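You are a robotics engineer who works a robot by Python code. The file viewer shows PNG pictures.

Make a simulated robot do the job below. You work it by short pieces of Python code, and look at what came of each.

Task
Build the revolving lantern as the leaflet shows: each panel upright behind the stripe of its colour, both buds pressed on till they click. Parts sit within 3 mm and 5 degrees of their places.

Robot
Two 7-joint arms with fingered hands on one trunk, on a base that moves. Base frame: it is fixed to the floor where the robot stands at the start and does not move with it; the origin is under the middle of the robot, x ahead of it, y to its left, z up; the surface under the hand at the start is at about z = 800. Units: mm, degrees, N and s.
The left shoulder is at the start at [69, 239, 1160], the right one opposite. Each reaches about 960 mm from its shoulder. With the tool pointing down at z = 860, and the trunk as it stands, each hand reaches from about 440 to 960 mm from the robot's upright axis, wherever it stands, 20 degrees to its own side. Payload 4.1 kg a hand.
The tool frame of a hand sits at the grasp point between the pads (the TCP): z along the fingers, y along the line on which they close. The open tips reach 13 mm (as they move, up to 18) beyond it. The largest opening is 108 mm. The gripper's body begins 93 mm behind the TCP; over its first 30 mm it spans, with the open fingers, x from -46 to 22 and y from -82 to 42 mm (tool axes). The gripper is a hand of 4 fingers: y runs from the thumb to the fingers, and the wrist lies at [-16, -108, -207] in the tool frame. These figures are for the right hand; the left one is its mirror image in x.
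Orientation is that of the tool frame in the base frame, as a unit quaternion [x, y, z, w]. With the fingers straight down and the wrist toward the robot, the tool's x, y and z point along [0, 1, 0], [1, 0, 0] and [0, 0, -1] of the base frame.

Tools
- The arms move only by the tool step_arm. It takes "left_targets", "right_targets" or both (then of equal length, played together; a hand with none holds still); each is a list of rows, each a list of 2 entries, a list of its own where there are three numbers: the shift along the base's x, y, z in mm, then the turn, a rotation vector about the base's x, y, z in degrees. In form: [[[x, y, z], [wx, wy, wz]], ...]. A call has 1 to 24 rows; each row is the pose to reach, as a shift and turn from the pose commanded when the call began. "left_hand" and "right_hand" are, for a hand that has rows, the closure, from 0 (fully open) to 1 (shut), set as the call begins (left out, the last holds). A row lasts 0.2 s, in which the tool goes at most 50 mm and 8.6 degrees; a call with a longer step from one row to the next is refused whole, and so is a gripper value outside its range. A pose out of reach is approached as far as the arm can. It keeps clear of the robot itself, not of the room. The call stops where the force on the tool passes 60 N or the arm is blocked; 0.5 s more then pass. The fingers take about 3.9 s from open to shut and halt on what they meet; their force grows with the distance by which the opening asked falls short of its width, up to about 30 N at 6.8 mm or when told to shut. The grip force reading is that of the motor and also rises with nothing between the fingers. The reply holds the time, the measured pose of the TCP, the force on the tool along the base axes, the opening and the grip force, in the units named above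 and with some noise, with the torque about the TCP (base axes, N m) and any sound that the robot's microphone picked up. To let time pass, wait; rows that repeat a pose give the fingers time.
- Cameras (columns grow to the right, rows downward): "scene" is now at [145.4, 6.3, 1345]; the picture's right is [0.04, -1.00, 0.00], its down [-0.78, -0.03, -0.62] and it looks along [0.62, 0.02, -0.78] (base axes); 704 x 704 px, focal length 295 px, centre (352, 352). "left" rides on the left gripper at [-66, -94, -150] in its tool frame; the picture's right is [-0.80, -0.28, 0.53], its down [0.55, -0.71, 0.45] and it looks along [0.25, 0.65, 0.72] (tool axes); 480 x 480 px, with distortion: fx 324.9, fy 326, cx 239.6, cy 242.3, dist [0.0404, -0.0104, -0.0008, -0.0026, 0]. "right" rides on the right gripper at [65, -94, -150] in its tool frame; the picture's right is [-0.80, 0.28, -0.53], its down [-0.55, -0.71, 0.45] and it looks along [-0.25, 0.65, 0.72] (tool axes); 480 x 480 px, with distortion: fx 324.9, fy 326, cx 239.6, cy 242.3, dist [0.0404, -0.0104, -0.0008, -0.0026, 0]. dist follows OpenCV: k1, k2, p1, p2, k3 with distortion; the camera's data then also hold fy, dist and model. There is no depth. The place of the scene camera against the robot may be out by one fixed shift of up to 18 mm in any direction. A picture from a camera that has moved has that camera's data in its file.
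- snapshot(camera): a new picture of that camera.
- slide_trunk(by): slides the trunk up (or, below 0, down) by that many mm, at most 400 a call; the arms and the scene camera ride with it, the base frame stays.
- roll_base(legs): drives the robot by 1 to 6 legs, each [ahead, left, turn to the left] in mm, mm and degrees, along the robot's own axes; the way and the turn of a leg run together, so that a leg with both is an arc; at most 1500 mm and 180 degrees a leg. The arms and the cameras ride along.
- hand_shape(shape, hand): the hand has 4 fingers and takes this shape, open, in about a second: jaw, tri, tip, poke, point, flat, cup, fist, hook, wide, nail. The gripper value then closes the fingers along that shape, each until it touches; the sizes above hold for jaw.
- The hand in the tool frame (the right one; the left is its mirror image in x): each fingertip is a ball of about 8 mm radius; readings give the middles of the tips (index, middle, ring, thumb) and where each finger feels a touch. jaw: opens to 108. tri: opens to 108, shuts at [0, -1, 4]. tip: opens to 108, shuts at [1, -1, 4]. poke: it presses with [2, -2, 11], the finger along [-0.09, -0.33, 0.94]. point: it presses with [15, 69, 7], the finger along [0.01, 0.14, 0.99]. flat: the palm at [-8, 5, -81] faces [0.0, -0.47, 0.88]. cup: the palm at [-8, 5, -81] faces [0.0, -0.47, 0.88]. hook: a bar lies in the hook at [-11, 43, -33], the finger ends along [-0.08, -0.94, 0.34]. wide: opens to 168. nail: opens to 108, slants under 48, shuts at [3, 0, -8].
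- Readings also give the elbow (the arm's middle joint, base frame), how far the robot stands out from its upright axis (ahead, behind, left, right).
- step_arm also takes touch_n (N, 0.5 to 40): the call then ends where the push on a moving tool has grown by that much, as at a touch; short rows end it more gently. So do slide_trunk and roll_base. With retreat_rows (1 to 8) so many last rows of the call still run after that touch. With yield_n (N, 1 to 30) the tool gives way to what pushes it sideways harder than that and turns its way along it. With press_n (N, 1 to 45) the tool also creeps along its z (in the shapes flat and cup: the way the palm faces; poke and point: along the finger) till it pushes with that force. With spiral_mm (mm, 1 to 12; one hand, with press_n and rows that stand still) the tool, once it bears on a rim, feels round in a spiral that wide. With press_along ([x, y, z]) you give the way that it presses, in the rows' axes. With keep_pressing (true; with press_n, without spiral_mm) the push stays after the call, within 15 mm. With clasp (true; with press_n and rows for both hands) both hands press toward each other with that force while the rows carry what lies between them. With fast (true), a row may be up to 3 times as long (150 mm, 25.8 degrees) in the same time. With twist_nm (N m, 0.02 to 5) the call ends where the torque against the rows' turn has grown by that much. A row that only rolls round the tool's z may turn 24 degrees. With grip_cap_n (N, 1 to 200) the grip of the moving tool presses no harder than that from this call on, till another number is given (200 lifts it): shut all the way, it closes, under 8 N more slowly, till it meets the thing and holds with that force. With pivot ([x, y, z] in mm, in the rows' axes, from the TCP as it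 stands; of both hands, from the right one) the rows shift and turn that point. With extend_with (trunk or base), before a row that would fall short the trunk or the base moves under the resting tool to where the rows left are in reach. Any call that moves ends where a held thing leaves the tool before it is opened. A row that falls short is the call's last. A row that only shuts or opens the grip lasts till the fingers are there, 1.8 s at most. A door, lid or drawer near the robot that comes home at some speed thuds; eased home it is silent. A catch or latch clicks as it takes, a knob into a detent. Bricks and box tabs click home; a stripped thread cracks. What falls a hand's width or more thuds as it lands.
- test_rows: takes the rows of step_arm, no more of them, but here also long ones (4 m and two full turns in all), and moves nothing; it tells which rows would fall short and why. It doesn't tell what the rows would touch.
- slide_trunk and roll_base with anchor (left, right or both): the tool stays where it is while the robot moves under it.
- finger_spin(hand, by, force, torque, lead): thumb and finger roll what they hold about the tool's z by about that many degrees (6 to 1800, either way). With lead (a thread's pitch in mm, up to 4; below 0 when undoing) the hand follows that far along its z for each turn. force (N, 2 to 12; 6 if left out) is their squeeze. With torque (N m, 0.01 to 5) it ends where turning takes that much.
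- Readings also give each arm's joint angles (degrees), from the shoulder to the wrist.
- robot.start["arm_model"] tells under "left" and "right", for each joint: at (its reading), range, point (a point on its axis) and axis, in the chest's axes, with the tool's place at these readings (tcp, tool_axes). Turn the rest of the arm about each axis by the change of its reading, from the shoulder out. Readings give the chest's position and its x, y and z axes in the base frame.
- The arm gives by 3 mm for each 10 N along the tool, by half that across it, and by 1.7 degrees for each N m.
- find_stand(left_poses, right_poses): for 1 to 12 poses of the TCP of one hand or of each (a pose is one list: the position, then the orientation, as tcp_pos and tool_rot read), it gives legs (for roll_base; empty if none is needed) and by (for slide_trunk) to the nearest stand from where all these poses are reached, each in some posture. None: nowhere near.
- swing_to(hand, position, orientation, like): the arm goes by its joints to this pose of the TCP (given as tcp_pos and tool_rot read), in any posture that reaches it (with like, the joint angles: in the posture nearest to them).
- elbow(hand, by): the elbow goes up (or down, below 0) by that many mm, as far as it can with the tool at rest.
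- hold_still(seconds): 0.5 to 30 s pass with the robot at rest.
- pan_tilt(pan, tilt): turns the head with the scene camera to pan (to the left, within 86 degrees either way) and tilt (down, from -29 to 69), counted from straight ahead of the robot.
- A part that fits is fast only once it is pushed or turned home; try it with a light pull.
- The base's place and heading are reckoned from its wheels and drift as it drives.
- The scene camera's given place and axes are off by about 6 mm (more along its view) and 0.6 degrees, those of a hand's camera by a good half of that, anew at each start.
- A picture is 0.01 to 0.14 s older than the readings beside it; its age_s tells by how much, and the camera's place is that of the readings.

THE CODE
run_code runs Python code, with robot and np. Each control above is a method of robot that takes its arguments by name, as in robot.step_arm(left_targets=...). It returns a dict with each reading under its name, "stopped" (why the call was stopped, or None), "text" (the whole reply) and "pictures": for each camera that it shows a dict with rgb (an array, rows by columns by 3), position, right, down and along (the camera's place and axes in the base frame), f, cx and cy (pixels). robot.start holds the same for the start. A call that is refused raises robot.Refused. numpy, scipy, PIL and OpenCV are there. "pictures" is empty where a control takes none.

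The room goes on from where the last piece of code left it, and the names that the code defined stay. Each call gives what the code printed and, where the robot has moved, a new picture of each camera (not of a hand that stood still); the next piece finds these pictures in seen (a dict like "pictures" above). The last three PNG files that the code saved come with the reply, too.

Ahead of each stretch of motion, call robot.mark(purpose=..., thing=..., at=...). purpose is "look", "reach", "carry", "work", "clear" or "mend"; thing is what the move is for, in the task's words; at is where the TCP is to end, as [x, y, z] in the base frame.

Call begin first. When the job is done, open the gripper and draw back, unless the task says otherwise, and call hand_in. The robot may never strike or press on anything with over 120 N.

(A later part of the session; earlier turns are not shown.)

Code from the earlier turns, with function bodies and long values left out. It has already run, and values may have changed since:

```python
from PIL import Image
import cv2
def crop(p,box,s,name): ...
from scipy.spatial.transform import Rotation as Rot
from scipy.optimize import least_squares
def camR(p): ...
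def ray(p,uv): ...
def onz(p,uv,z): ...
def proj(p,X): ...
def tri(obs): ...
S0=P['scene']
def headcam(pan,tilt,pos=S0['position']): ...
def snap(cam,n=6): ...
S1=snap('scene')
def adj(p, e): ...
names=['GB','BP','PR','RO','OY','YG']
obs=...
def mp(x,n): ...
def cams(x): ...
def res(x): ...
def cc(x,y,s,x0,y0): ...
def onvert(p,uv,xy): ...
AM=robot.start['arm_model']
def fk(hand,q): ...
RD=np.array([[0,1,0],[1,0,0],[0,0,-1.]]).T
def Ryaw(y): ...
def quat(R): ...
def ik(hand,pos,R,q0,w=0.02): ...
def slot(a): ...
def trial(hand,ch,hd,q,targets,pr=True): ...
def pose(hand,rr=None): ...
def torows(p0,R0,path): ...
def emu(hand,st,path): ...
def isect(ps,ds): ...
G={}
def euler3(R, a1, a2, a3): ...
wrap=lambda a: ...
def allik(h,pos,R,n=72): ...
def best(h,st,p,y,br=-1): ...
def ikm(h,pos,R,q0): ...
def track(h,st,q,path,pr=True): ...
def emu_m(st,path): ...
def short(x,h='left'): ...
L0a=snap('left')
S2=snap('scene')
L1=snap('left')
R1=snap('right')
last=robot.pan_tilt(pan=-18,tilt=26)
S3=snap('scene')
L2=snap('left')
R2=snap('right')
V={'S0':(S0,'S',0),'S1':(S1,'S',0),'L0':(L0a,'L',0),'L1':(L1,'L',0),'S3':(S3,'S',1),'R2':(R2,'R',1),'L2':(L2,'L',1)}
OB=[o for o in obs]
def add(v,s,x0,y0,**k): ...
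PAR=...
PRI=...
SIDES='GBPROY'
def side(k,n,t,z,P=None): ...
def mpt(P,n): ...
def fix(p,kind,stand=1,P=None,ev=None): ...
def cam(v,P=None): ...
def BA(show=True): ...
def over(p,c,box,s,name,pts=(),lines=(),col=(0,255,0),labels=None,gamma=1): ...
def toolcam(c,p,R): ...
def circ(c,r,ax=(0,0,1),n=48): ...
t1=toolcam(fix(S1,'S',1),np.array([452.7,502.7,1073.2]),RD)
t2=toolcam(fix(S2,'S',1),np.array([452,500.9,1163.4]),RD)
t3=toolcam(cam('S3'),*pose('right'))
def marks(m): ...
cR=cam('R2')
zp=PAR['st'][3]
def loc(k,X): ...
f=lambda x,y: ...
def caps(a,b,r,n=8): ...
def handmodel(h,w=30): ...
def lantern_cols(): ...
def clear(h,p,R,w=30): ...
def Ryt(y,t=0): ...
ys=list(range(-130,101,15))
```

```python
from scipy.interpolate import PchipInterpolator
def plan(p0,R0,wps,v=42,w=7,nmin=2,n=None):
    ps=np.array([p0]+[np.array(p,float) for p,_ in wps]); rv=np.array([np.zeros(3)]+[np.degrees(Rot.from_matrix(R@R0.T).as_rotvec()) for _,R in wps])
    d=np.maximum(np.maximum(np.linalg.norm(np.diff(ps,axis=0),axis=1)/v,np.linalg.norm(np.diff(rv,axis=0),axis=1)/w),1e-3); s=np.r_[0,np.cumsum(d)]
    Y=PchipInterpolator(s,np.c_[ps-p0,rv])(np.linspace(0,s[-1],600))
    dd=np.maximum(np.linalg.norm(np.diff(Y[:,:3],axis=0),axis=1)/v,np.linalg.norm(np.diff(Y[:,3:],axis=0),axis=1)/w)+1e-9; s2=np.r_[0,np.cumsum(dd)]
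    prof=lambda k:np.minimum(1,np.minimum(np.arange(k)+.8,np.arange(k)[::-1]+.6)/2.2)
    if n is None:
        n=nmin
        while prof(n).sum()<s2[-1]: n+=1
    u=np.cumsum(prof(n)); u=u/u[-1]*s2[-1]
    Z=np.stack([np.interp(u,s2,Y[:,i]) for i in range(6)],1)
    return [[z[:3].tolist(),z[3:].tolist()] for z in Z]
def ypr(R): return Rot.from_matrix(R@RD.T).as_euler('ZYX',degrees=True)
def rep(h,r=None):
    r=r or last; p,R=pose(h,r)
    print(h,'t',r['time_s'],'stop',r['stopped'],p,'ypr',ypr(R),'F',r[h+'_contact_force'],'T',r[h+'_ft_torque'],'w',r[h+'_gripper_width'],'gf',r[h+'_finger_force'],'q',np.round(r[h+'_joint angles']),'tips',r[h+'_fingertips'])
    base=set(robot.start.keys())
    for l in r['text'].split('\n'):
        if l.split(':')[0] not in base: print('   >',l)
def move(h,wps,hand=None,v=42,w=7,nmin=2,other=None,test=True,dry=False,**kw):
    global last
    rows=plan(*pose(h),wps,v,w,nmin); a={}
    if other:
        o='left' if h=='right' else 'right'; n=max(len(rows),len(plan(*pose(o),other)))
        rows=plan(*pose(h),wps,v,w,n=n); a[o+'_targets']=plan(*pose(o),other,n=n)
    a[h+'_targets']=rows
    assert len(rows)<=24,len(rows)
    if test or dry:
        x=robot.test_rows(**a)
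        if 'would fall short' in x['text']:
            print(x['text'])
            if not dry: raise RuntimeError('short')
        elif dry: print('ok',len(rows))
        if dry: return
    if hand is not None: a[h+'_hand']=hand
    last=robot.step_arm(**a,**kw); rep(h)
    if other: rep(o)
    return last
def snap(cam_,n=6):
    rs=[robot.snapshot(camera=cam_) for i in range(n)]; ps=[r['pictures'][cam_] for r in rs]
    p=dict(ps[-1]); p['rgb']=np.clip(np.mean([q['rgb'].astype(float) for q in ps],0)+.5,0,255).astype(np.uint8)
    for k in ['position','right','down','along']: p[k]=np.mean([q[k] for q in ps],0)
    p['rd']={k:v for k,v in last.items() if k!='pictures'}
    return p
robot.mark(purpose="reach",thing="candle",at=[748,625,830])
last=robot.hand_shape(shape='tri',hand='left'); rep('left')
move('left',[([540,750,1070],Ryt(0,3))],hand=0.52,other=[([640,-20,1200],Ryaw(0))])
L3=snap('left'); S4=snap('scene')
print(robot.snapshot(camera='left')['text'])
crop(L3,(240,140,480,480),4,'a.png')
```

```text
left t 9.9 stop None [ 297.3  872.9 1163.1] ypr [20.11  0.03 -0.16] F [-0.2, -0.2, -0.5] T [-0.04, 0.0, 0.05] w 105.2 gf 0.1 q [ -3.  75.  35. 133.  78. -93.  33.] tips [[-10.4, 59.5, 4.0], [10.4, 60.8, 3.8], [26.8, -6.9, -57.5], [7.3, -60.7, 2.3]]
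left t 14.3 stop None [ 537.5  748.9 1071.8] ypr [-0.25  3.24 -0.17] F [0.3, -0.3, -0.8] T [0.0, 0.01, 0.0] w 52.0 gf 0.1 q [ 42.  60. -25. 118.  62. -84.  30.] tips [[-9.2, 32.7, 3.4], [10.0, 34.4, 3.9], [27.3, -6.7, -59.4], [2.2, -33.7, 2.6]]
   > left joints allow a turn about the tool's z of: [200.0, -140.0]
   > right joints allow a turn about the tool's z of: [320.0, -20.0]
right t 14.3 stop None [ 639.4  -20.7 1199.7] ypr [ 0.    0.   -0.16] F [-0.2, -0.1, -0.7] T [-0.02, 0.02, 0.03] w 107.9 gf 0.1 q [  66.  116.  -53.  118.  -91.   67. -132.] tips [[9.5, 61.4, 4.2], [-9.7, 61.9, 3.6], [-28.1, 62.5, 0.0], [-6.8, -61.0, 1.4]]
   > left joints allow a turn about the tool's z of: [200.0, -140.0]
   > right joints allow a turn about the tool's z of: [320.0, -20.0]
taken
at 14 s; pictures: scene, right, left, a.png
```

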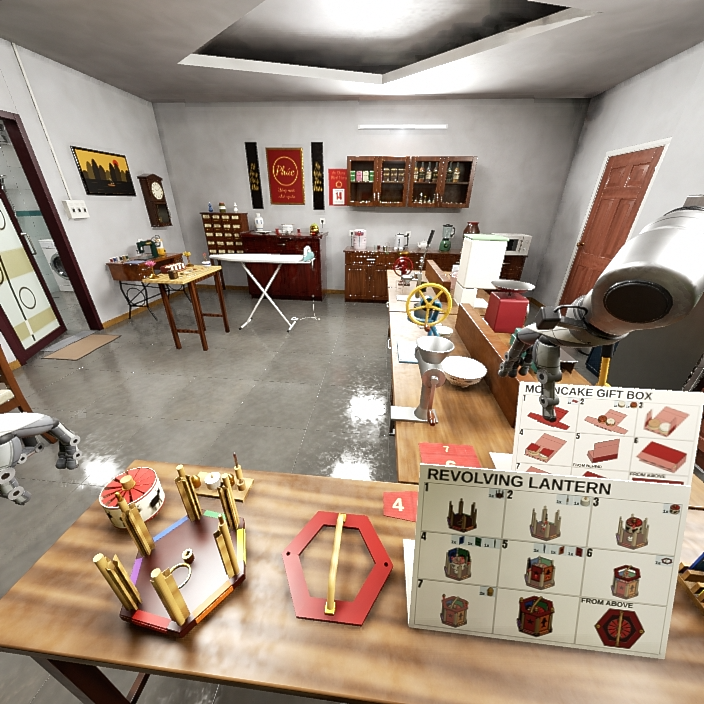

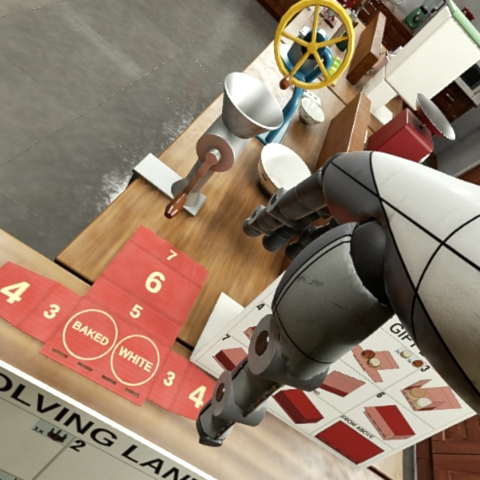

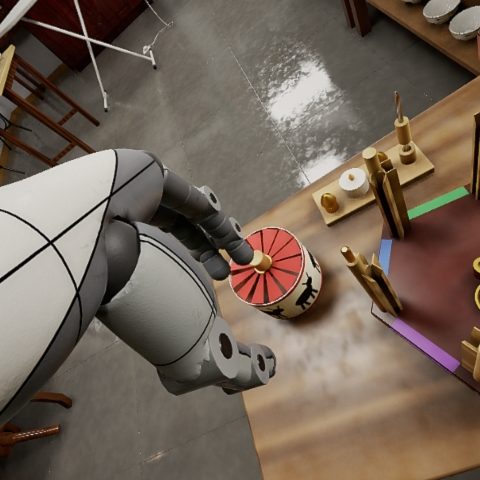

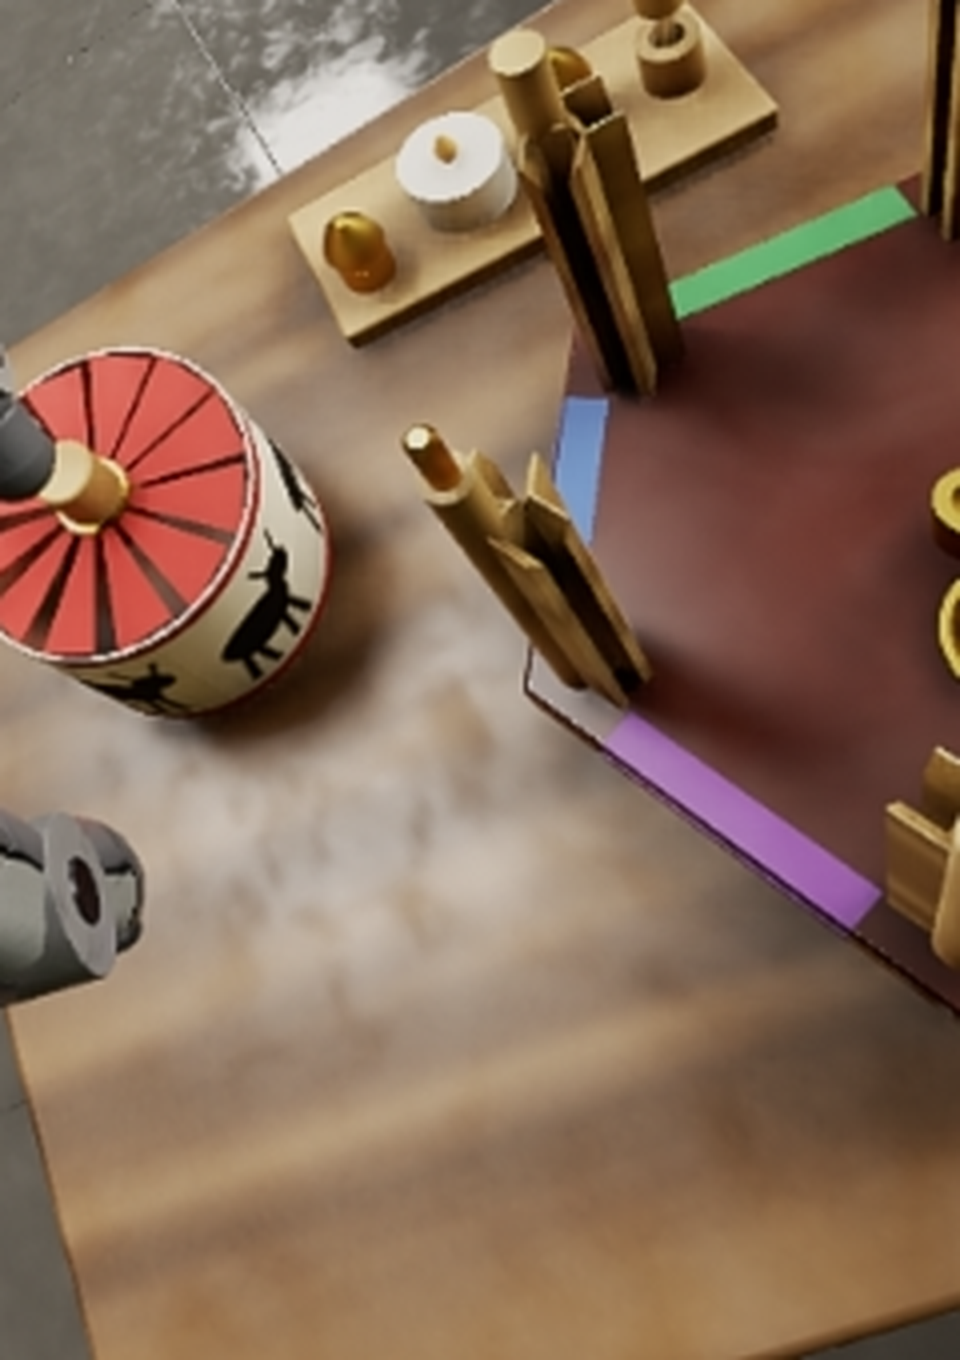

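```python
print(L3['position'],last['pictures']['left']['position']); L3=snap('left'); print(L3['position'])
TC={}
for h in('left','right'):
    rr=[robot.start,last]; 
    ts=[toolcam(r_['pictures'][h],*pose(h,r_)) for r_ in rr]
    for t in ts: print(h,t['position'],np.round(camR(t),4).tolist())
    TC[h]=(np.mean([t['position'] for t in ts],0),Rot.from_matrix([camR(t) for t in ts]).mean().as_matrix())
print([robot.snapshot(camera='left')['pictures']['left']['position'] for i in range(4)])
crop(L3,(300,80,480,260),7,'a.png')
crop(L3,(320,220,480,400),7,'b.png')
```

```text
Traceback (most recent call last):
  File "code22", line 2, in <module>
    print(L3['position'],last['pictures']['left']['position']); L3=snap('left'); print(L3['position'])
                         ~~~~~~~~~~~~~~~~^^^^^^^^
KeyError: 'left'
at 14 s; pictures: none, as the robot has not moved
```

```python
print(L3['position'],last['pictures'].keys()); L3=snap('left'); print(L3['position'])
x=robot.snapshot(camera='left'); print(x.keys())
TC={}
for h in('left','right'):
    t=toolcam(robot.start['pictures'][h],*pose(h,robot.start)); print(h,t['position'],np.round(camR(t),4).tolist())
for p,a,b in [(L0a,[452.7,502.7,1073.2],[.707,.707,0,0]),(L1,[452.0,500.9,1163.4],[.707,.707,0,0]),(L2,[297.3,872.9,1163.0],[0.574,0.819,-0.002,0.0]),(L3,last['left_tcp_pos'],last['left_tool_rot']),(R1,[674.4,77.7,1184.9],[0.708,0.706,-0.001,0.0]),(R2,[650.0,549.3,1185.4],[0.573,0.819,-0.001,0.001]),(snap('right',2),last['right_tcp_pos'],last['right_tool_rot'])]:
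    t=toolcam(p,np.array(a),Rot.from_quat(b).as_matrix()); print(t['position'],np.round(camR(t),4).tolist())
print([robot.snapshot(camera='left')['pictures']['left']['position'] for i in range(4)])
crop(L3,(300,80,480,260),7,'a.png')
crop(L3,(320,220,480,400),7,'b.png')
```

```text
[ 452.8  685.4 1227.2] dict_keys([])
[ 452.8  685.4 1227.2]
dict_keys(['stopped', 'text', 'taken', 'pictures'])
left [ -64.7  -91.6 -151.5] [[-0.7985, -0.2835, 0.531], [0.5482, -0.7071, 0.4467], [0.2488, 0.6478, 0.7201]]
right [  64.52  -94.1  -151.86] [[-0.7971, 0.2855, -0.5322], [-0.5511, -0.7042, 0.4477], [-0.2469, 0.6501, 0.7186]]
[ -64.6  -91.5 -151.7] [[-0.799, -0.2841, 0.5299], [0.5476, -0.7076, 0.4465], [0.2482, 0.647, 0.721]]
[ -62.7  -92.1 -150.8] [[-0.7985, -0.2843, 0.5307], [0.5485, -0.7067, 0.4469], [0.2479, 0.6478, 0.7203]]
[ -65.77  -93.39 -150.54] [[-0.7988, -0.2793, 0.5328], [0.5469, -0.7063, 0.4498], [0.2506, 0.6506, 0.7169]]
[ -64.31  -93.08 -150.19] [[-0.7985, -0.2812, 0.5324], [0.5476, -0.7069, 0.4477], [0.2505, 0.649, 0.7183]]
[  64.02  -93.7  -150.86] [[-0.7966, 0.2837, -0.534], [-0.5504, -0.7058, 0.4461], [-0.2503, 0.6491, 0.7183]]
[  65.37  -91.99 -150.24] [[-0.7987, 0.2824, -0.5314], [-0.5478, -0.7065, 0.4481], [-0.2489, 0.6489, 0.7189]]
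[  65.27  -93.5  -151.29] [[-0.7976, 0.2846, -0.5318], [-0.5499, -0.7055, 0.447], [-0.2481, 0.649, 0.7192]]
[array([ 452.8,  685.4, 1227.2]), array([ 452.8,  685.4, 1227.2]), array([ 452.8,  685.4, 1227.2]), array([ 452.8,  685.4, 1227.2])]
at 14 s; pictures: a.png, b.png
```

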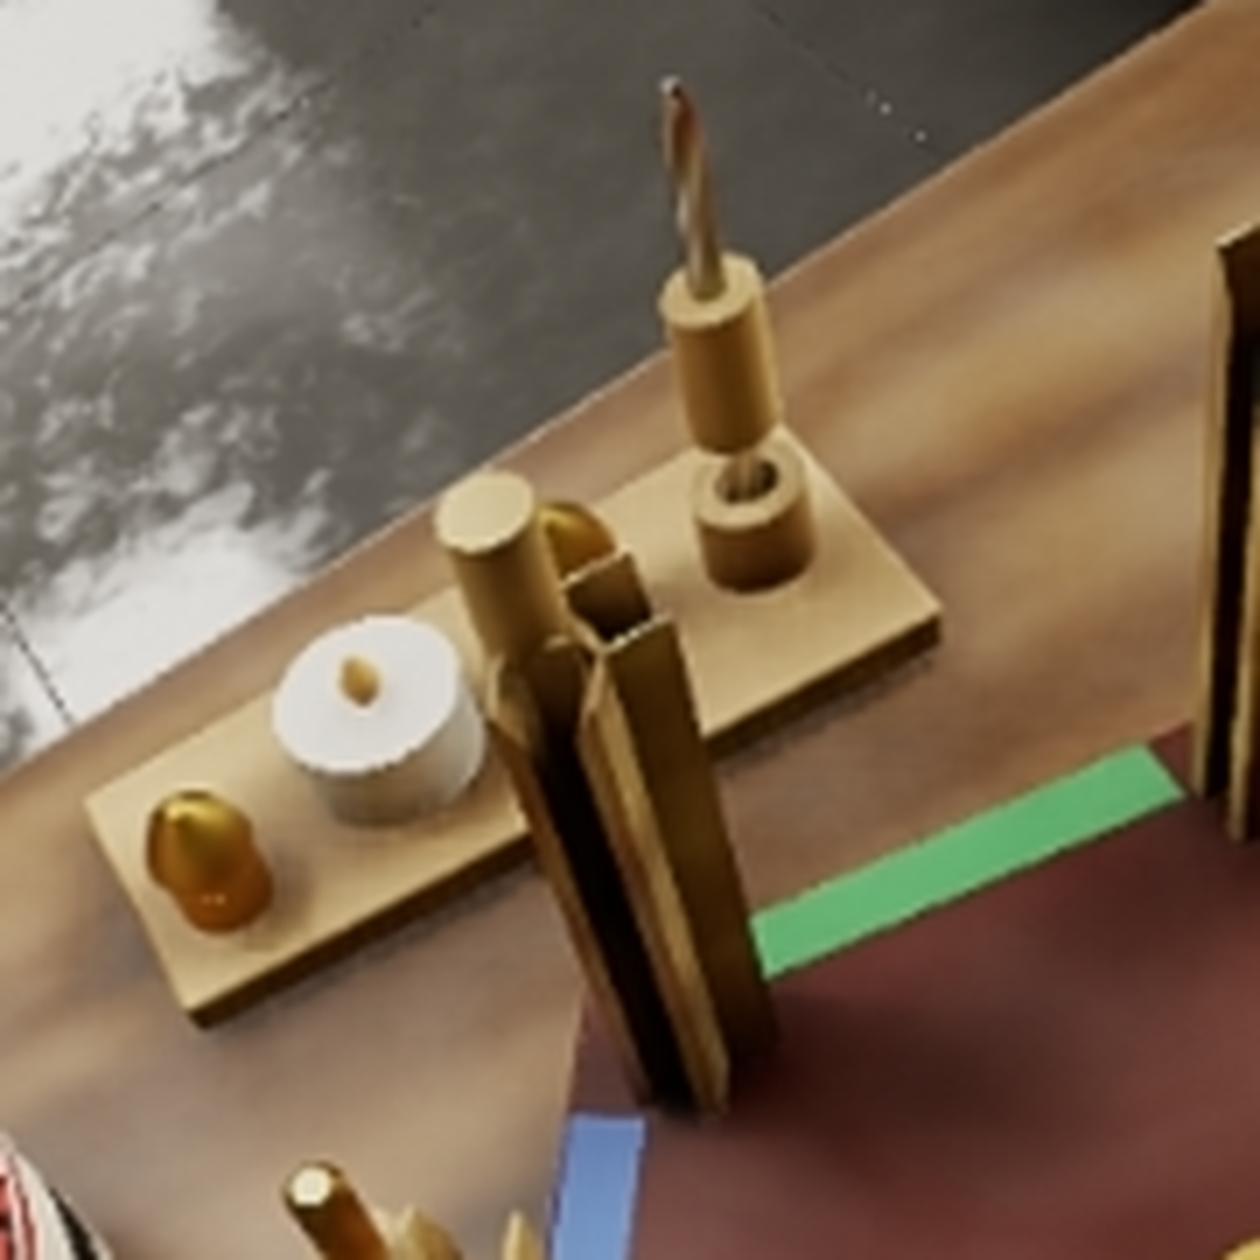

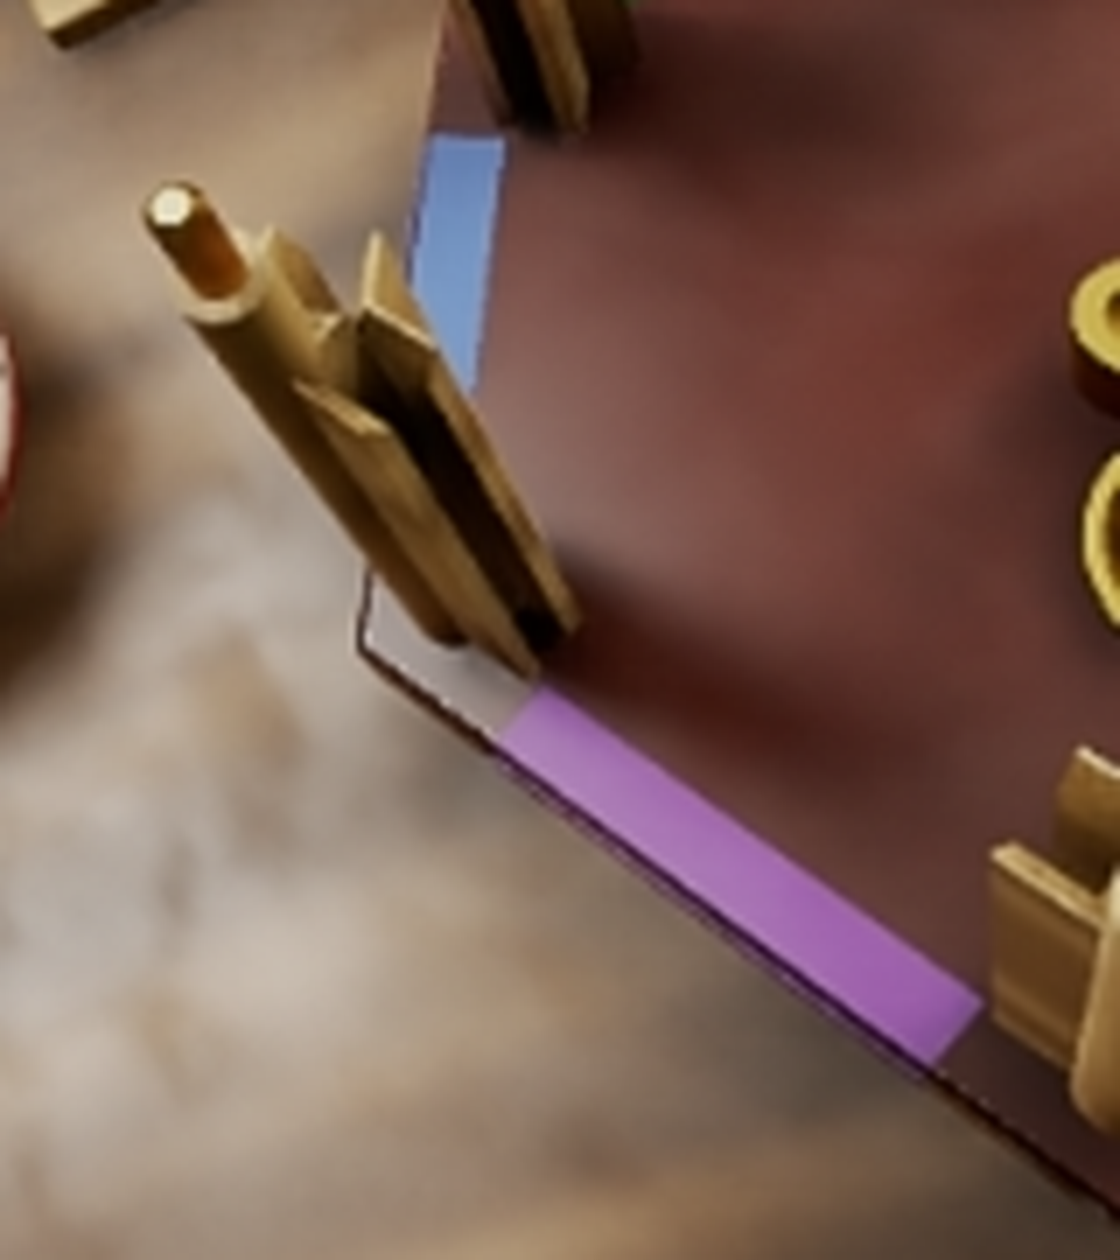

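```python
V['L3']=(L3,'L',1)
add('L3',7,300,80,GB=(486,511),needle=(670,80),sleeve=(710,288),holder=(749,483),candle=(370,694),tFR=(941,609),tBL=(84,803),tFL=(194,1009),budL=(183,815),sGom=(1142,742),sGim=(1186,795),sGip=(766,981))
add('L3',7,320,220,BPp=(172,205),BP=(220,281),sBom=(431,135),sBim=(505,138),sPim=(546,684),sPom=(499,737),sPip=(984,1002),sPop=(932,1067))
VP=np.array([.8,.8,.8,.08,.08,.08])
def newview(n,p,k):
    V[n]=(p,k,1); PAR['v_'+n]=np.zeros(6); PRI['v_'+n]=VP
newview('L3',L3,'L')
for k in PRI:
    if k[:2]=='v_': PRI[k]=VP
BA(['c','geo','st','eL','eR','p_candle','p_tFL','p_tFR','p_sleeve','p_cring'])
cd=PAR['p_candle']
move('left',[([690,665,1040],Ryt(-8,6)),([cd[0],cd[1],960],Ryt(-12,7)),([cd[0],cd[1],905],Ryt(-12,7))])
```

```text
S0 rms 0.28 [-0.72 -0.26  0.07  0.02 -0.01  0.03] []
S1 rms 0.25 [ 0.11  0.18  0.28  0.03  0.   -0.01] []
L0 rms 0.47 [ 0.45  0.78  0.16  0.01 -0.01  0.01] [('YG', [-1.0, -0.0])]
L1 rms 0.35 [ 0.32 -0.61 -0.37 -0.03  0.02 -0.  ] [('OY', [1.1, -1.0])]
S3 rms 0.27 [ 0.85 -0.02 -0.21 -0.07  0.02 -0.04] []
R2 rms 0.25 [-0.16  0.03 -0.14  0.01  0.01 -0.01] []
L2 rms 0.14 [-0.02  0.22  0.25 -0.    0.04  0.02] []
L3 rms 0.33 [-0.92 -0.28 -0.12  0.01 -0.04 -0.01] [('BP', [-0.3, -1.1])]
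c [557.18 584.86  -9.42] +- [2.33 1.86 0.15]
geo [103.32 976.86 846.7  995.84] +- [0.66 3.16 3.84 3.08]
st [ 90.61 102.52  34.07 825.4 ] +- [0.6  0.67 0.24 3.95]
eL [-0.71  0.64 -1.43 -0.11  0.09  0.16] +- [1.87 1.85 2.54 0.11 0.09 0.12]
eR [-1.67  0.32 -2.78  0.12  0.12 -0.06] +- [2.   1.88 2.55 0.14 0.13 0.14]
p_cring [524.65 587.52 831.71] +- [2.33 1.97 4.08]
p_sleeve [737.83 547.22 886.47] +- [3.1  2.05 3.68]
p_candle [745.89 623.55 834.66] +- [3.23 2.06 4.08]
p_tFR [705.53 533.38 809.55] +- [3.   2.07 4.23]
p_tFL [722.51 686.89 809.14] +- [3.14 2.12 4.23]
left t 16.9 stop None [747.  621.6 905. ] ypr [-11.62   6.85   0.12] F [-1.3, -0.4, 0.7] T [0.02, -0.01, -0.03] w 52.0 gf 0.1 q [ 58.  27. -46.  71.  52. -67.  13.] tips [[-9.2, 32.7, 3.4], [10.0, 34.4, 3.9], [27.3, -6.7, -59.4], [2.2, -33.7, 2.6]]
   > left joints allow a turn about the tool's z of: [40.0, -100.0]
at 17 s; pictures: scene, left
```

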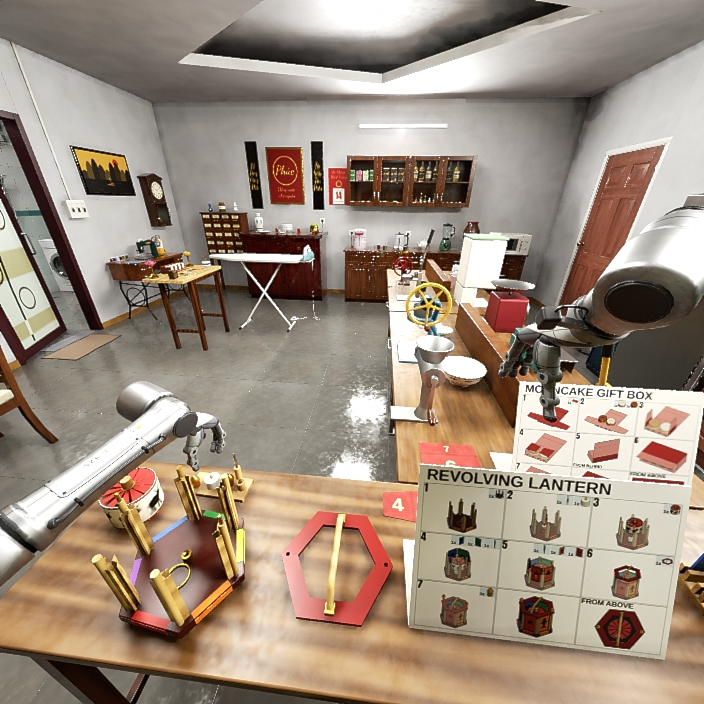

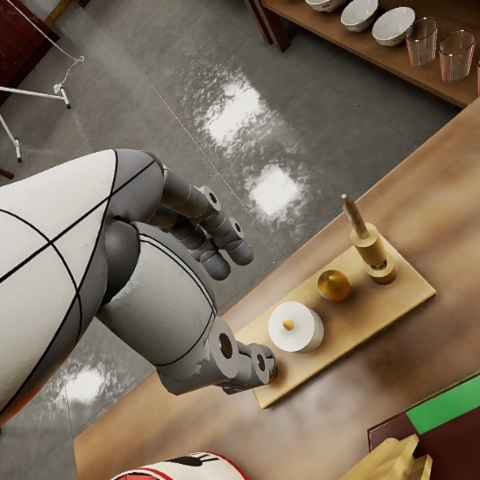

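```python
L4=snap('left'); S5=snap('scene'); newview('L4',L4,'L')
print(last['left_elbow'],last['chest position'],last['chest axes'],last['robot x, y, heading'])
for p in(S3,S4,S5): print(p['position'],np.round(camR(p),4).tolist())
print(toolcam(L4,*pose('left'))['position'])
p,R=pose('left')
ns=['candle','budR','needle','sleeve','holder','tFL','tFR','tBR','sGop','sGip']
over(L4,cam('L4'),(190,180,450,440),5,'a.png',pts=[mpt(PAR,n) for n in ns]+[p+R@t for t in last['left_fingertips']])
over(S5,fix(S5,'S'),(80,370,280,560),6,'b.png',pts=[mpt(PAR,n) for n in ns+names]+[p+R@t for t in last['left_fingertips']])
```

```text
[326.1, 700.6, 1096.8] [48.6, 246.1, 1247.9] [[0.9397, 0.3421, -0.0038], [-0.3421, 0.9397, 0.0015], [0.004, -0.0001, 1.0]] [41.4, 244.0, 20.0]
[ 207.5  271.6 1480. ] [[0.0337, -0.9994, 0.0032], [-0.4404, -0.0177, -0.8976], [0.8972, 0.0288, -0.4408]]
[ 207.8  267.8 1480.4] [[0.0335, -0.9994, 0.0006], [-0.4406, -0.0153, -0.8976], [0.8971, 0.0298, -0.4408]]
[ 209.6  266.7 1480.3] [[0.0335, -0.9994, -0.0002], [-0.4417, -0.0146, -0.8971], [0.8966, 0.0301, -0.4419]]
[ -63.59  -93.09 -150.7 ]
at 17 s; pictures: a.png, b.png
```

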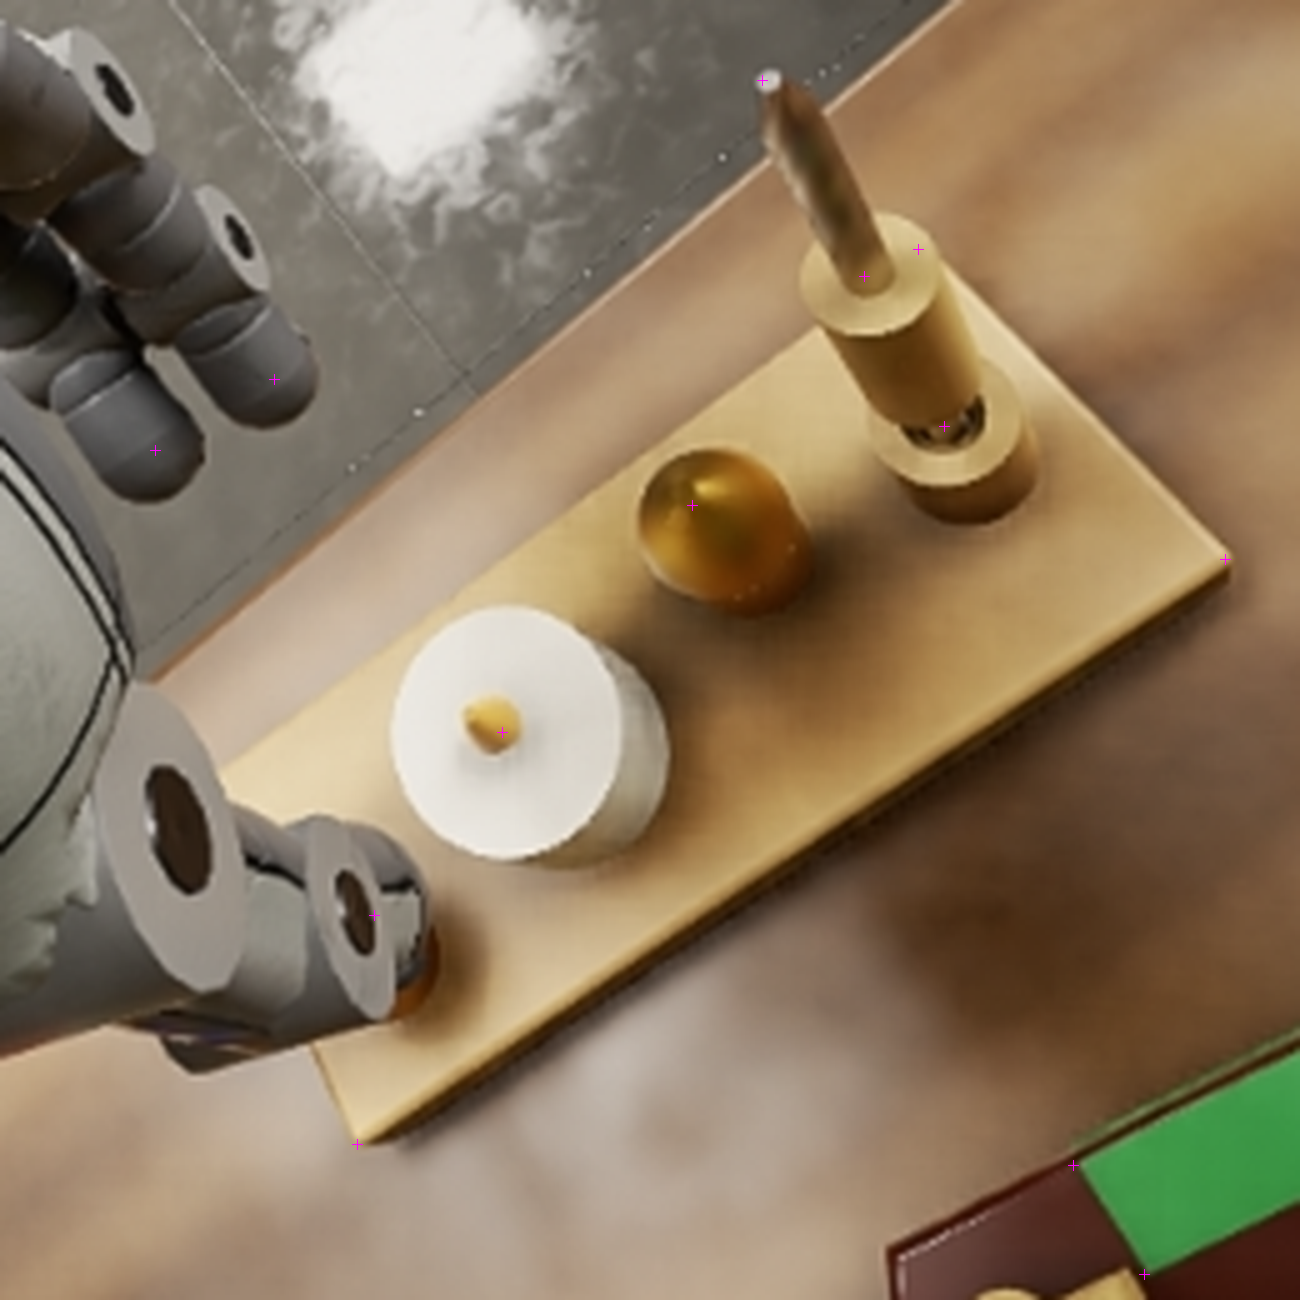

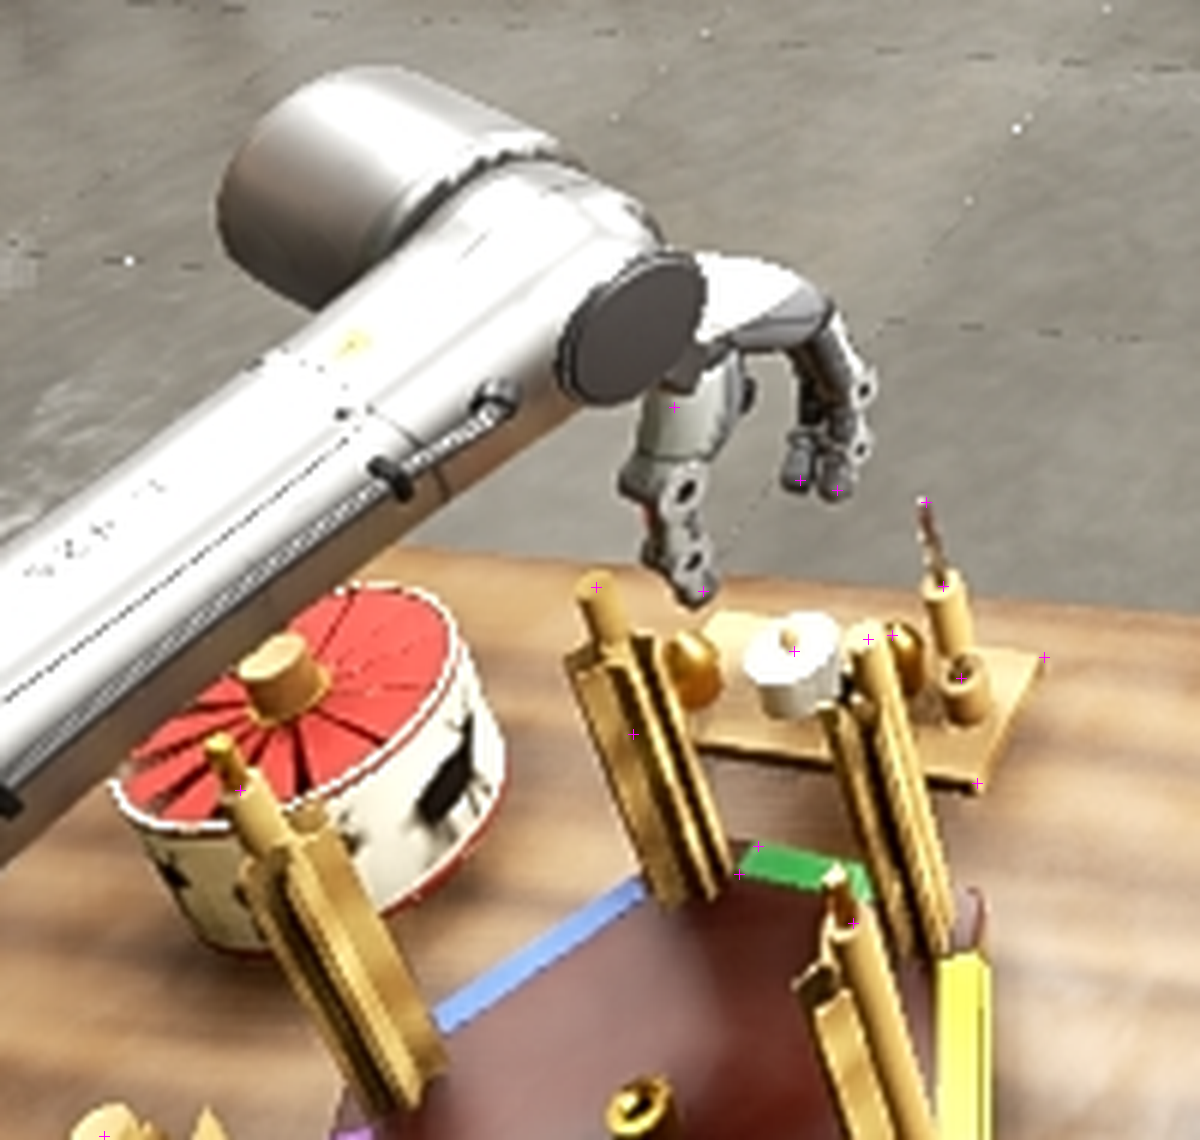

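```python
add('L4',5,190,180,candle=(506,731),needle=(768,80),sleeve=(871,273),holder=(946,420),tFR=(1232,556),tFL=(360,1143),sGop=(1079,1164),sGip=(1151,1274),budR=(694,492))
BA(['c','geo','st','eL','p_candle','p_tFL','p_tFR','p_sleeve','p_needle','p_holder','p_budR'])
def fk2(hand,q):
    m=AM[hand]; R=np.eye(3); t=np.zeros(3); pts=[];ax=[]
    for i in range(7):
        p=G[hand]['ps'][i]; a=G[hand]['ds'][i]; pts.append(R@p+t); ax.append(R@a)
        Ri=Rot.from_rotvec(a*np.radians(q[i]-m['at'][i])).as_matrix(); t=R@(p-Ri@p)+t; R=R@Ri
    return np.array(pts),np.array(ax)
def chest(r=None):
    r=r or last; return np.array(r['chest position']),np.array(r['chest axes']).T
def armw(h,q):
    c,Rc=chest(); P_,A=fk2(h,q); return P_@Rc.T+c,A@Rc.T
P_,A=armw('left',last['left_joint angles']); print(P_,A)
c5=fix(S5,'S')
for d in range(-100,101,20): print(d,proj(c5,P_[5]+d*A[5]))
sg=1 if proj(c5,P_[5]+50*A[5])[0]>proj(c5,P_[5])[0] else -1
L=[circ(P_[5]+sg*d*A[5],r,A[5]) for d,r in[(-40,45),(35,45),(60,42),(90,25)]]+[circ(P_[5]+A[4]*l+sg*o*A[5],35,A[4]) for l,o in[(60,52),(120,40),(180,25),(240,8)]]
over(S5,c5,(0,370,240,600),5,'b.png',lines=L,pts=[P_[4],P_[5]]);
```

```text
S0 rms 0.29 [-0.73 -0.27  0.07  0.02 -0.01  0.03] []
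S1 rms 0.25 [ 0.12  0.17  0.29  0.03 -0.   -0.01] []
L0 rms 0.46 [ 0.45  0.72  0.13  0.01 -0.01  0.  ] [('YG', [-1.1, -0.1])]
L1 rms 0.35 [ 0.31 -0.57 -0.39 -0.01  0.03 -0.  ] [('OY', [1.1, -1.0])]
S3 rms 0.27 [ 0.86 -0.01 -0.22 -0.07  0.03 -0.04] []
R2 rms 0.31 [-0.18  0.05 -0.16  0.01  0.02 -0.  ] [('budR', [1.1, -0.2])]
L2 rms 0.14 [0.01 0.17 0.2  0.01 0.04 0.01] []
L3 rms 0.33 [-0.76 -0.32 -0.18  0.02 -0.03 -0.02] [('BP', [-0.3, -1.0])]
L4 rms 0.13 [-0.13  0.11  0.14 -0.03 -0.01  0.02] []
c [556.74 584.71  -9.45] +- [1.97 1.76 0.14]
geo [103.29 977.05 846.92 996.03] +- [0.38 2.55 2.83 2.53]
st [ 90.53 102.49  34.04 825.79] +- [0.32 0.36 0.15 2.82]
eL [-0.73  0.81 -1.6  -0.1   0.11  0.18] +- [1.78 1.74 2.53 0.1  0.08 0.11]
p_sleeve [737.29 546.9  886.7 ] +- [2.33 1.85 2.79]
p_candle [745.4  623.29 834.93] +- [2.42 1.95 2.98]
p_tFR [705.02 533.01 809.83] +- [2.24 1.84 3.05]
p_tFL [722.1  686.69 809.49] +- [2.38 2.02 2.91]
p_budR [749.38 579.15 843.24] +- [2.52 1.9  3.44]
p_holder [736.72 547.27 833.29] +- [2.36 1.87 3.07]
p_needle [738.06 546.73 932.74] +- [2.33 1.85 2.68]
[[  54.7   422.   1248.79]
 [  47.81  494.52 1258.69]
 [ 125.29  561.81 1207.04]
 [ 328.94  699.08 1095.17]
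 [ 437.6   681.18 1091.26]
 [ 667.04  651.85 1125.09]
 [ 694.21  646.5  1077.64]] [[ 0.33 -0.9  -0.3 ]
 [ 0.59 -0.06  0.81]
 [-0.67 -0.59  0.45]
 [-0.12 -0.52 -0.85]
 [-0.91  0.4  -0.12]
 [-0.38 -0.92 -0.12]
 [-0.49  0.1   0.86]]
-100 [112.95 387.73]
-80 [119.56 391.17]
-60 [126.32 394.7 ]
-40 [133.22 398.3 ]
-20 [140.28 401.98]
0 [147.49 405.74]
20 [154.86 409.59]
40 [162.4  413.52]
60 [170.11 417.54]
80 [178.   421.66]
100 [186.08 425.87]
at 17 s; pictures: b.png
```

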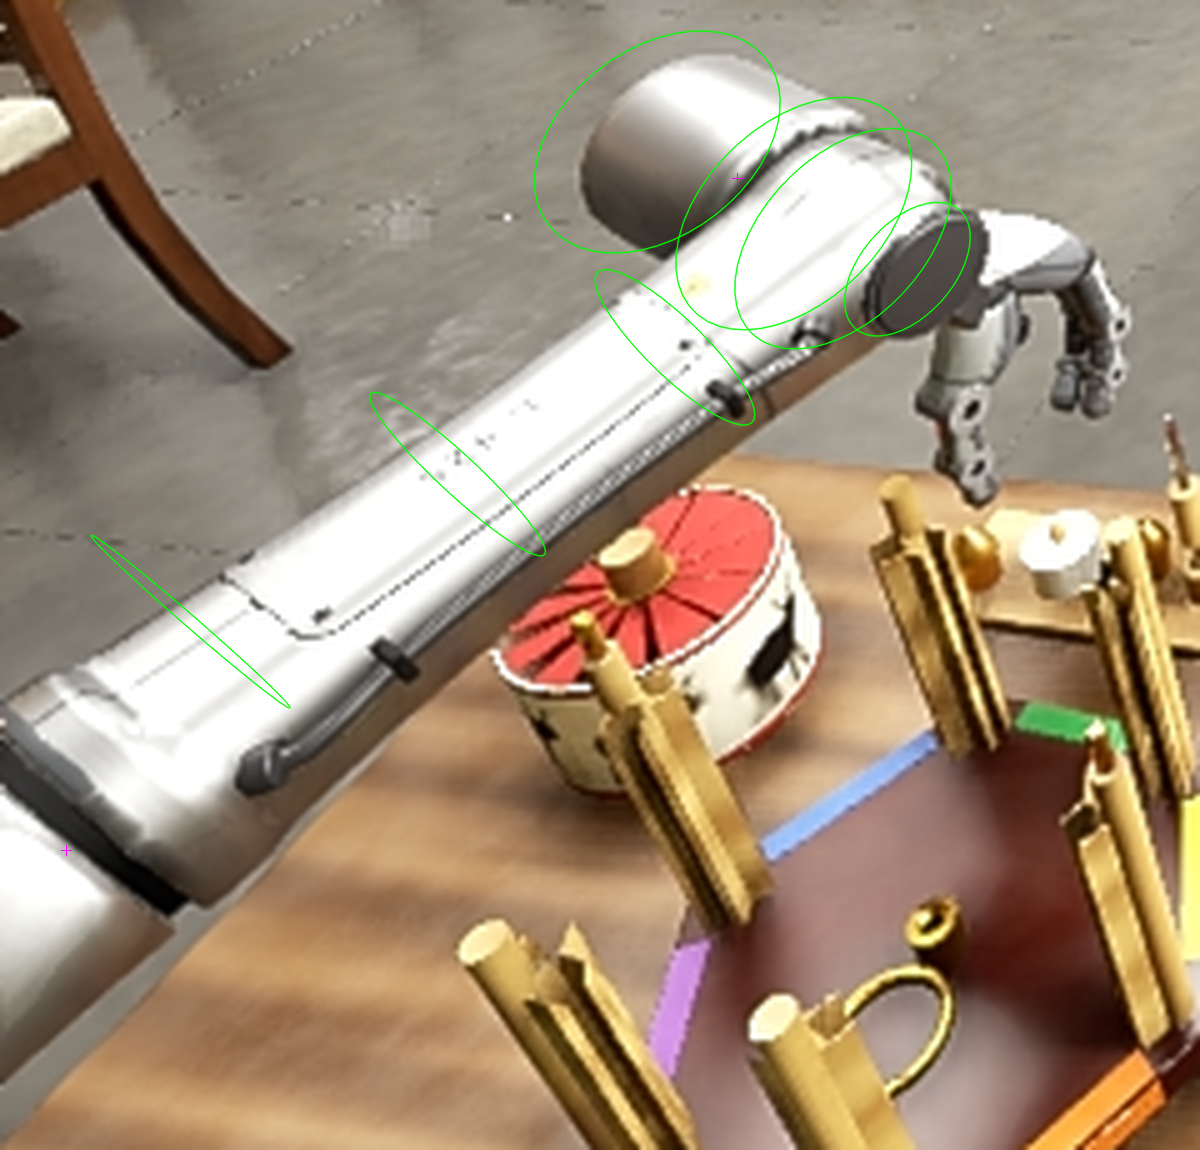

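```python
def colclear(X,r,c=None):
    c=lantern_cols() if c is None else c
    dh=np.maximum(np.linalg.norm(X[:,None,:2]-c[None,:,:2],axis=2)-c[:,3],0); dz=np.maximum(X[:,None,2]-c[:,2],0)
    return (np.hypot(dh,dz)-r[:,None]).min()
SG={'left':1,'right':1}
def armmodel(h,q):
    P_,A=armw(h,q); a=A[5]*SG[h]
    M=caps(P_[2],P_[3],58)+caps(P_[3],P_[4],52,4)+caps(P_[4],P_[5]+62*a,41,16)+[(p,4) for d in(-33,0,30,60,80) for p in circ(P_[5]+d*a,37,a,16)]
    return np.array([m[0] for m in M]),np.array([m[1] for m in M])
LEAF=np.array([(592-115*u-0.066*(140-y),y,1085-285*u,5) for u in np.linspace(0,1,6) for y in np.linspace(150,-300,16)])
def predict(h,wps,q=None,start=None,w=30,pr=True):
    c,Rc=chest(); q=np.array(last[h+'_joint angles'] if q is None else q,float); p0,R0=start or pose(h); out=[]
    for p1,R1 in wps:
        p1=np.array(p1,float); rv=Rot.from_matrix(R1@R0.T).as_rotvec(); n=int(max(np.linalg.norm(p1-p0)/15,np.degrees(np.linalg.norm(rv))/4))+1; ca=ch_=cl=999
        for t in np.arange(1,n+1)/n:
            p=p0+(p1-p0)*t; R=Rot.from_rotvec(rv*t).as_matrix()@R0
            for it in range(3):
                pp,RR,_=fk(h,q); P_,A=fk2(h,q); J=np.r_[np.cross(A,pp-P_).T,A.T*300]
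                e=np.r_[Rc.T@(p-c)-pp,Rot.from_matrix(Rc.T@R@RR.T).as_rotvec()*300]
                q=q+np.degrees(J.T@np.linalg.solve(J@J.T+25*np.eye(6),e))
            am=armmodel(h,q); ca=min(ca,colclear(*am)); cl=min(cl,colclear(*am,LEAF)); ch_=min(ch_,clear(h,p,R,w))
        if pr: print('  pred',p1.round(),q.round(),'elbow',armw(h,q)[0][3].round(),'arm',int(ca),'hand',int(ch_),'leaflet',int(cl))
        p0,R0=p1,R1
    return q
predict('left',[([690,665,1040],Ryt(-8,6)),([746,623,905],Ryt(-12,7))],q=[42,60,-25,118,62,-84,30],start=(np.array([537.5,749,1072]),Ryt(0,3)))
last=robot.elbow(hand='left',by=150); rep('left'); print(last['left_elbow'])
cd=PAR['p_candle']; cr=PAR['p_cring']
predict('left',[([cd[0],cd[1],830],Ryt(-12,7)),([cd[0],cd[1],1020],Ryt(-12,7)),([cr[0],cr[1],1020],Ryt(-85,7)),([cr[0],cr[1],846],Ryt(-85,7))],w=50)
```

```text
pred [ 690.  665. 1040.] [ 59.  40. -39.  90.  58. -81.  21.] elbow [ 292.  767. 1142.] arm 170 hand 52 leaflet 468
  pred [746. 623. 905.] [ 58.  27. -47.  70.  53. -67.  12.] elbow [ 330.  700. 1098.] arm 72 hand 30 leaflet 407
left t 18.4 stop None [748.5 622.9 905.2] ypr [-11.62   6.85   0.12] F [0.6, 0.5, 0.3] T [0.0, 0.02, -0.01] w 52.0 gf 0.0 q [ 82.  38. -97.  74.  80. -37.  30.] tips [[-9.2, 32.7, 3.4], [10.0, 34.4, 3.9], [27.3, -6.7, -59.4], [2.2, -33.7, 2.6]]
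[349.4, 732.1, 1245.2]
  pred [745. 623. 830.] [ 76.  32. -98.  65.  80. -32.  26.] elbow [ 361.  709. 1195.] arm 19 hand 14 leaflet 412
  pred [ 745.  623. 1020.] [ 90.  43. -93.  79.  89. -46.  26.] elbow [ 343.  740. 1312.] arm 33 hand 20 leaflet 412
  pred [ 524.  587. 1020.] [ 82.  63. -79. 110. 117. -60. -49.] elbow [ 236.  827. 1310.] arm 193 hand 32 leaflet 436
  pred [524. 587. 846.] [ 69.  54. -86. 102. 105. -49. -55.] elbow [ 258.  813. 1214.] arm 27 hand 14 leaflet 433
at 18 s; pictures: scene
```

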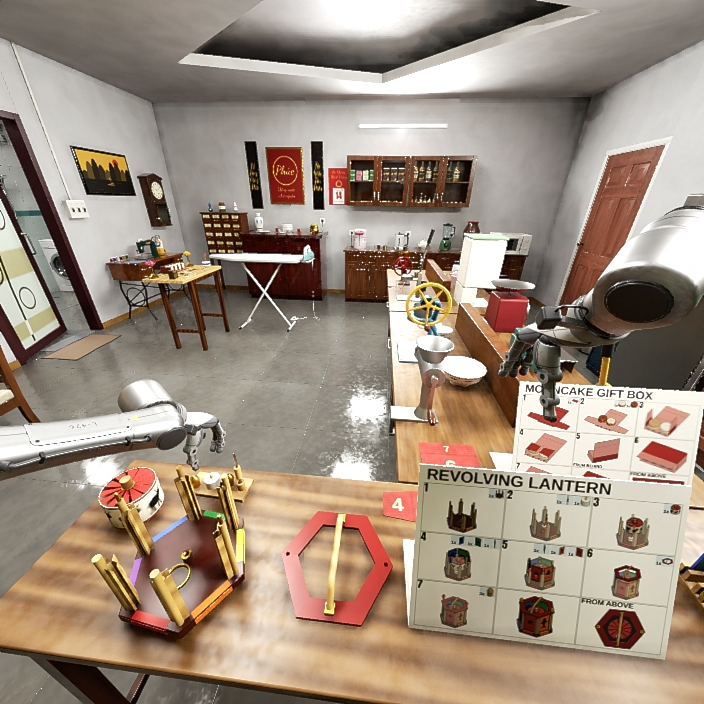

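```python
TC={'left':(np.array([-64.3,-92.5,-150.9]),Rot.from_matrix([[-0.7986,-0.2825,0.5314],[0.5478,-0.7069,0.4475],[0.2492,0.6484,0.7193]]).as_matrix()),
    'right':(np.array([64.8,-93.3,-151.1]),Rot.from_matrix([[-0.7975,0.2840,-0.5323],[-0.5498,-0.7055,0.4472],[-0.2486,0.6493,0.7188]]).as_matrix())}
def tpose(h,c):
    R=camR(c).T@TC[h][1]; R=Rot.from_matrix(R).as_matrix(); return c['position']-R@TC[h][0],R
def cpose(h): return tpose(h,robot.snapshot(camera=h)['pictures'][h])
p,R=cpose('left'); print(p,ypr(R))
move('left',[([cd[0],cd[1],829.5],Ryt(-12,7))],v=12,touch_n=4)
p,R=cpose('left'); print(p,ypr(R))
L5=snap('left'); 
over(L5,fix(L5,'L'),(150,190,330,400),5,'a.png',lines=[circ(cd,18.5),circ(cd-[0,0,25],18.5)],pts=[p+R@t for t in last['left_fingertips']]);
S6=snap('scene',3); crop(S6,(110,400,280,540),7,'b.png')
```

```text
[747.49 621.94 905.07] [-11.71   6.82   0.07]
left t 21.9 stop None [744.8 623.  829. ] ypr [-12.12   7.02   0.07] F [-0.2, 0.5, 1.2] T [0.01, 0.0, 0.02] w 52.0 gf 0.1 q [ 76.  33. -98.  67.  78. -32.  28.] tips [[-9.2, 32.7, 3.4], [10.0, 34.4, 3.9], [27.3, -6.7, -59.4], [2.2, -33.7, 2.6]]
   > left joints allow a turn about the tool's z of: [0.0, -90.0]
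[743.1  622.7  829.87] [-12.1    6.95   0.14]
at 22 s; pictures: scene, left, a.png, b.png
```

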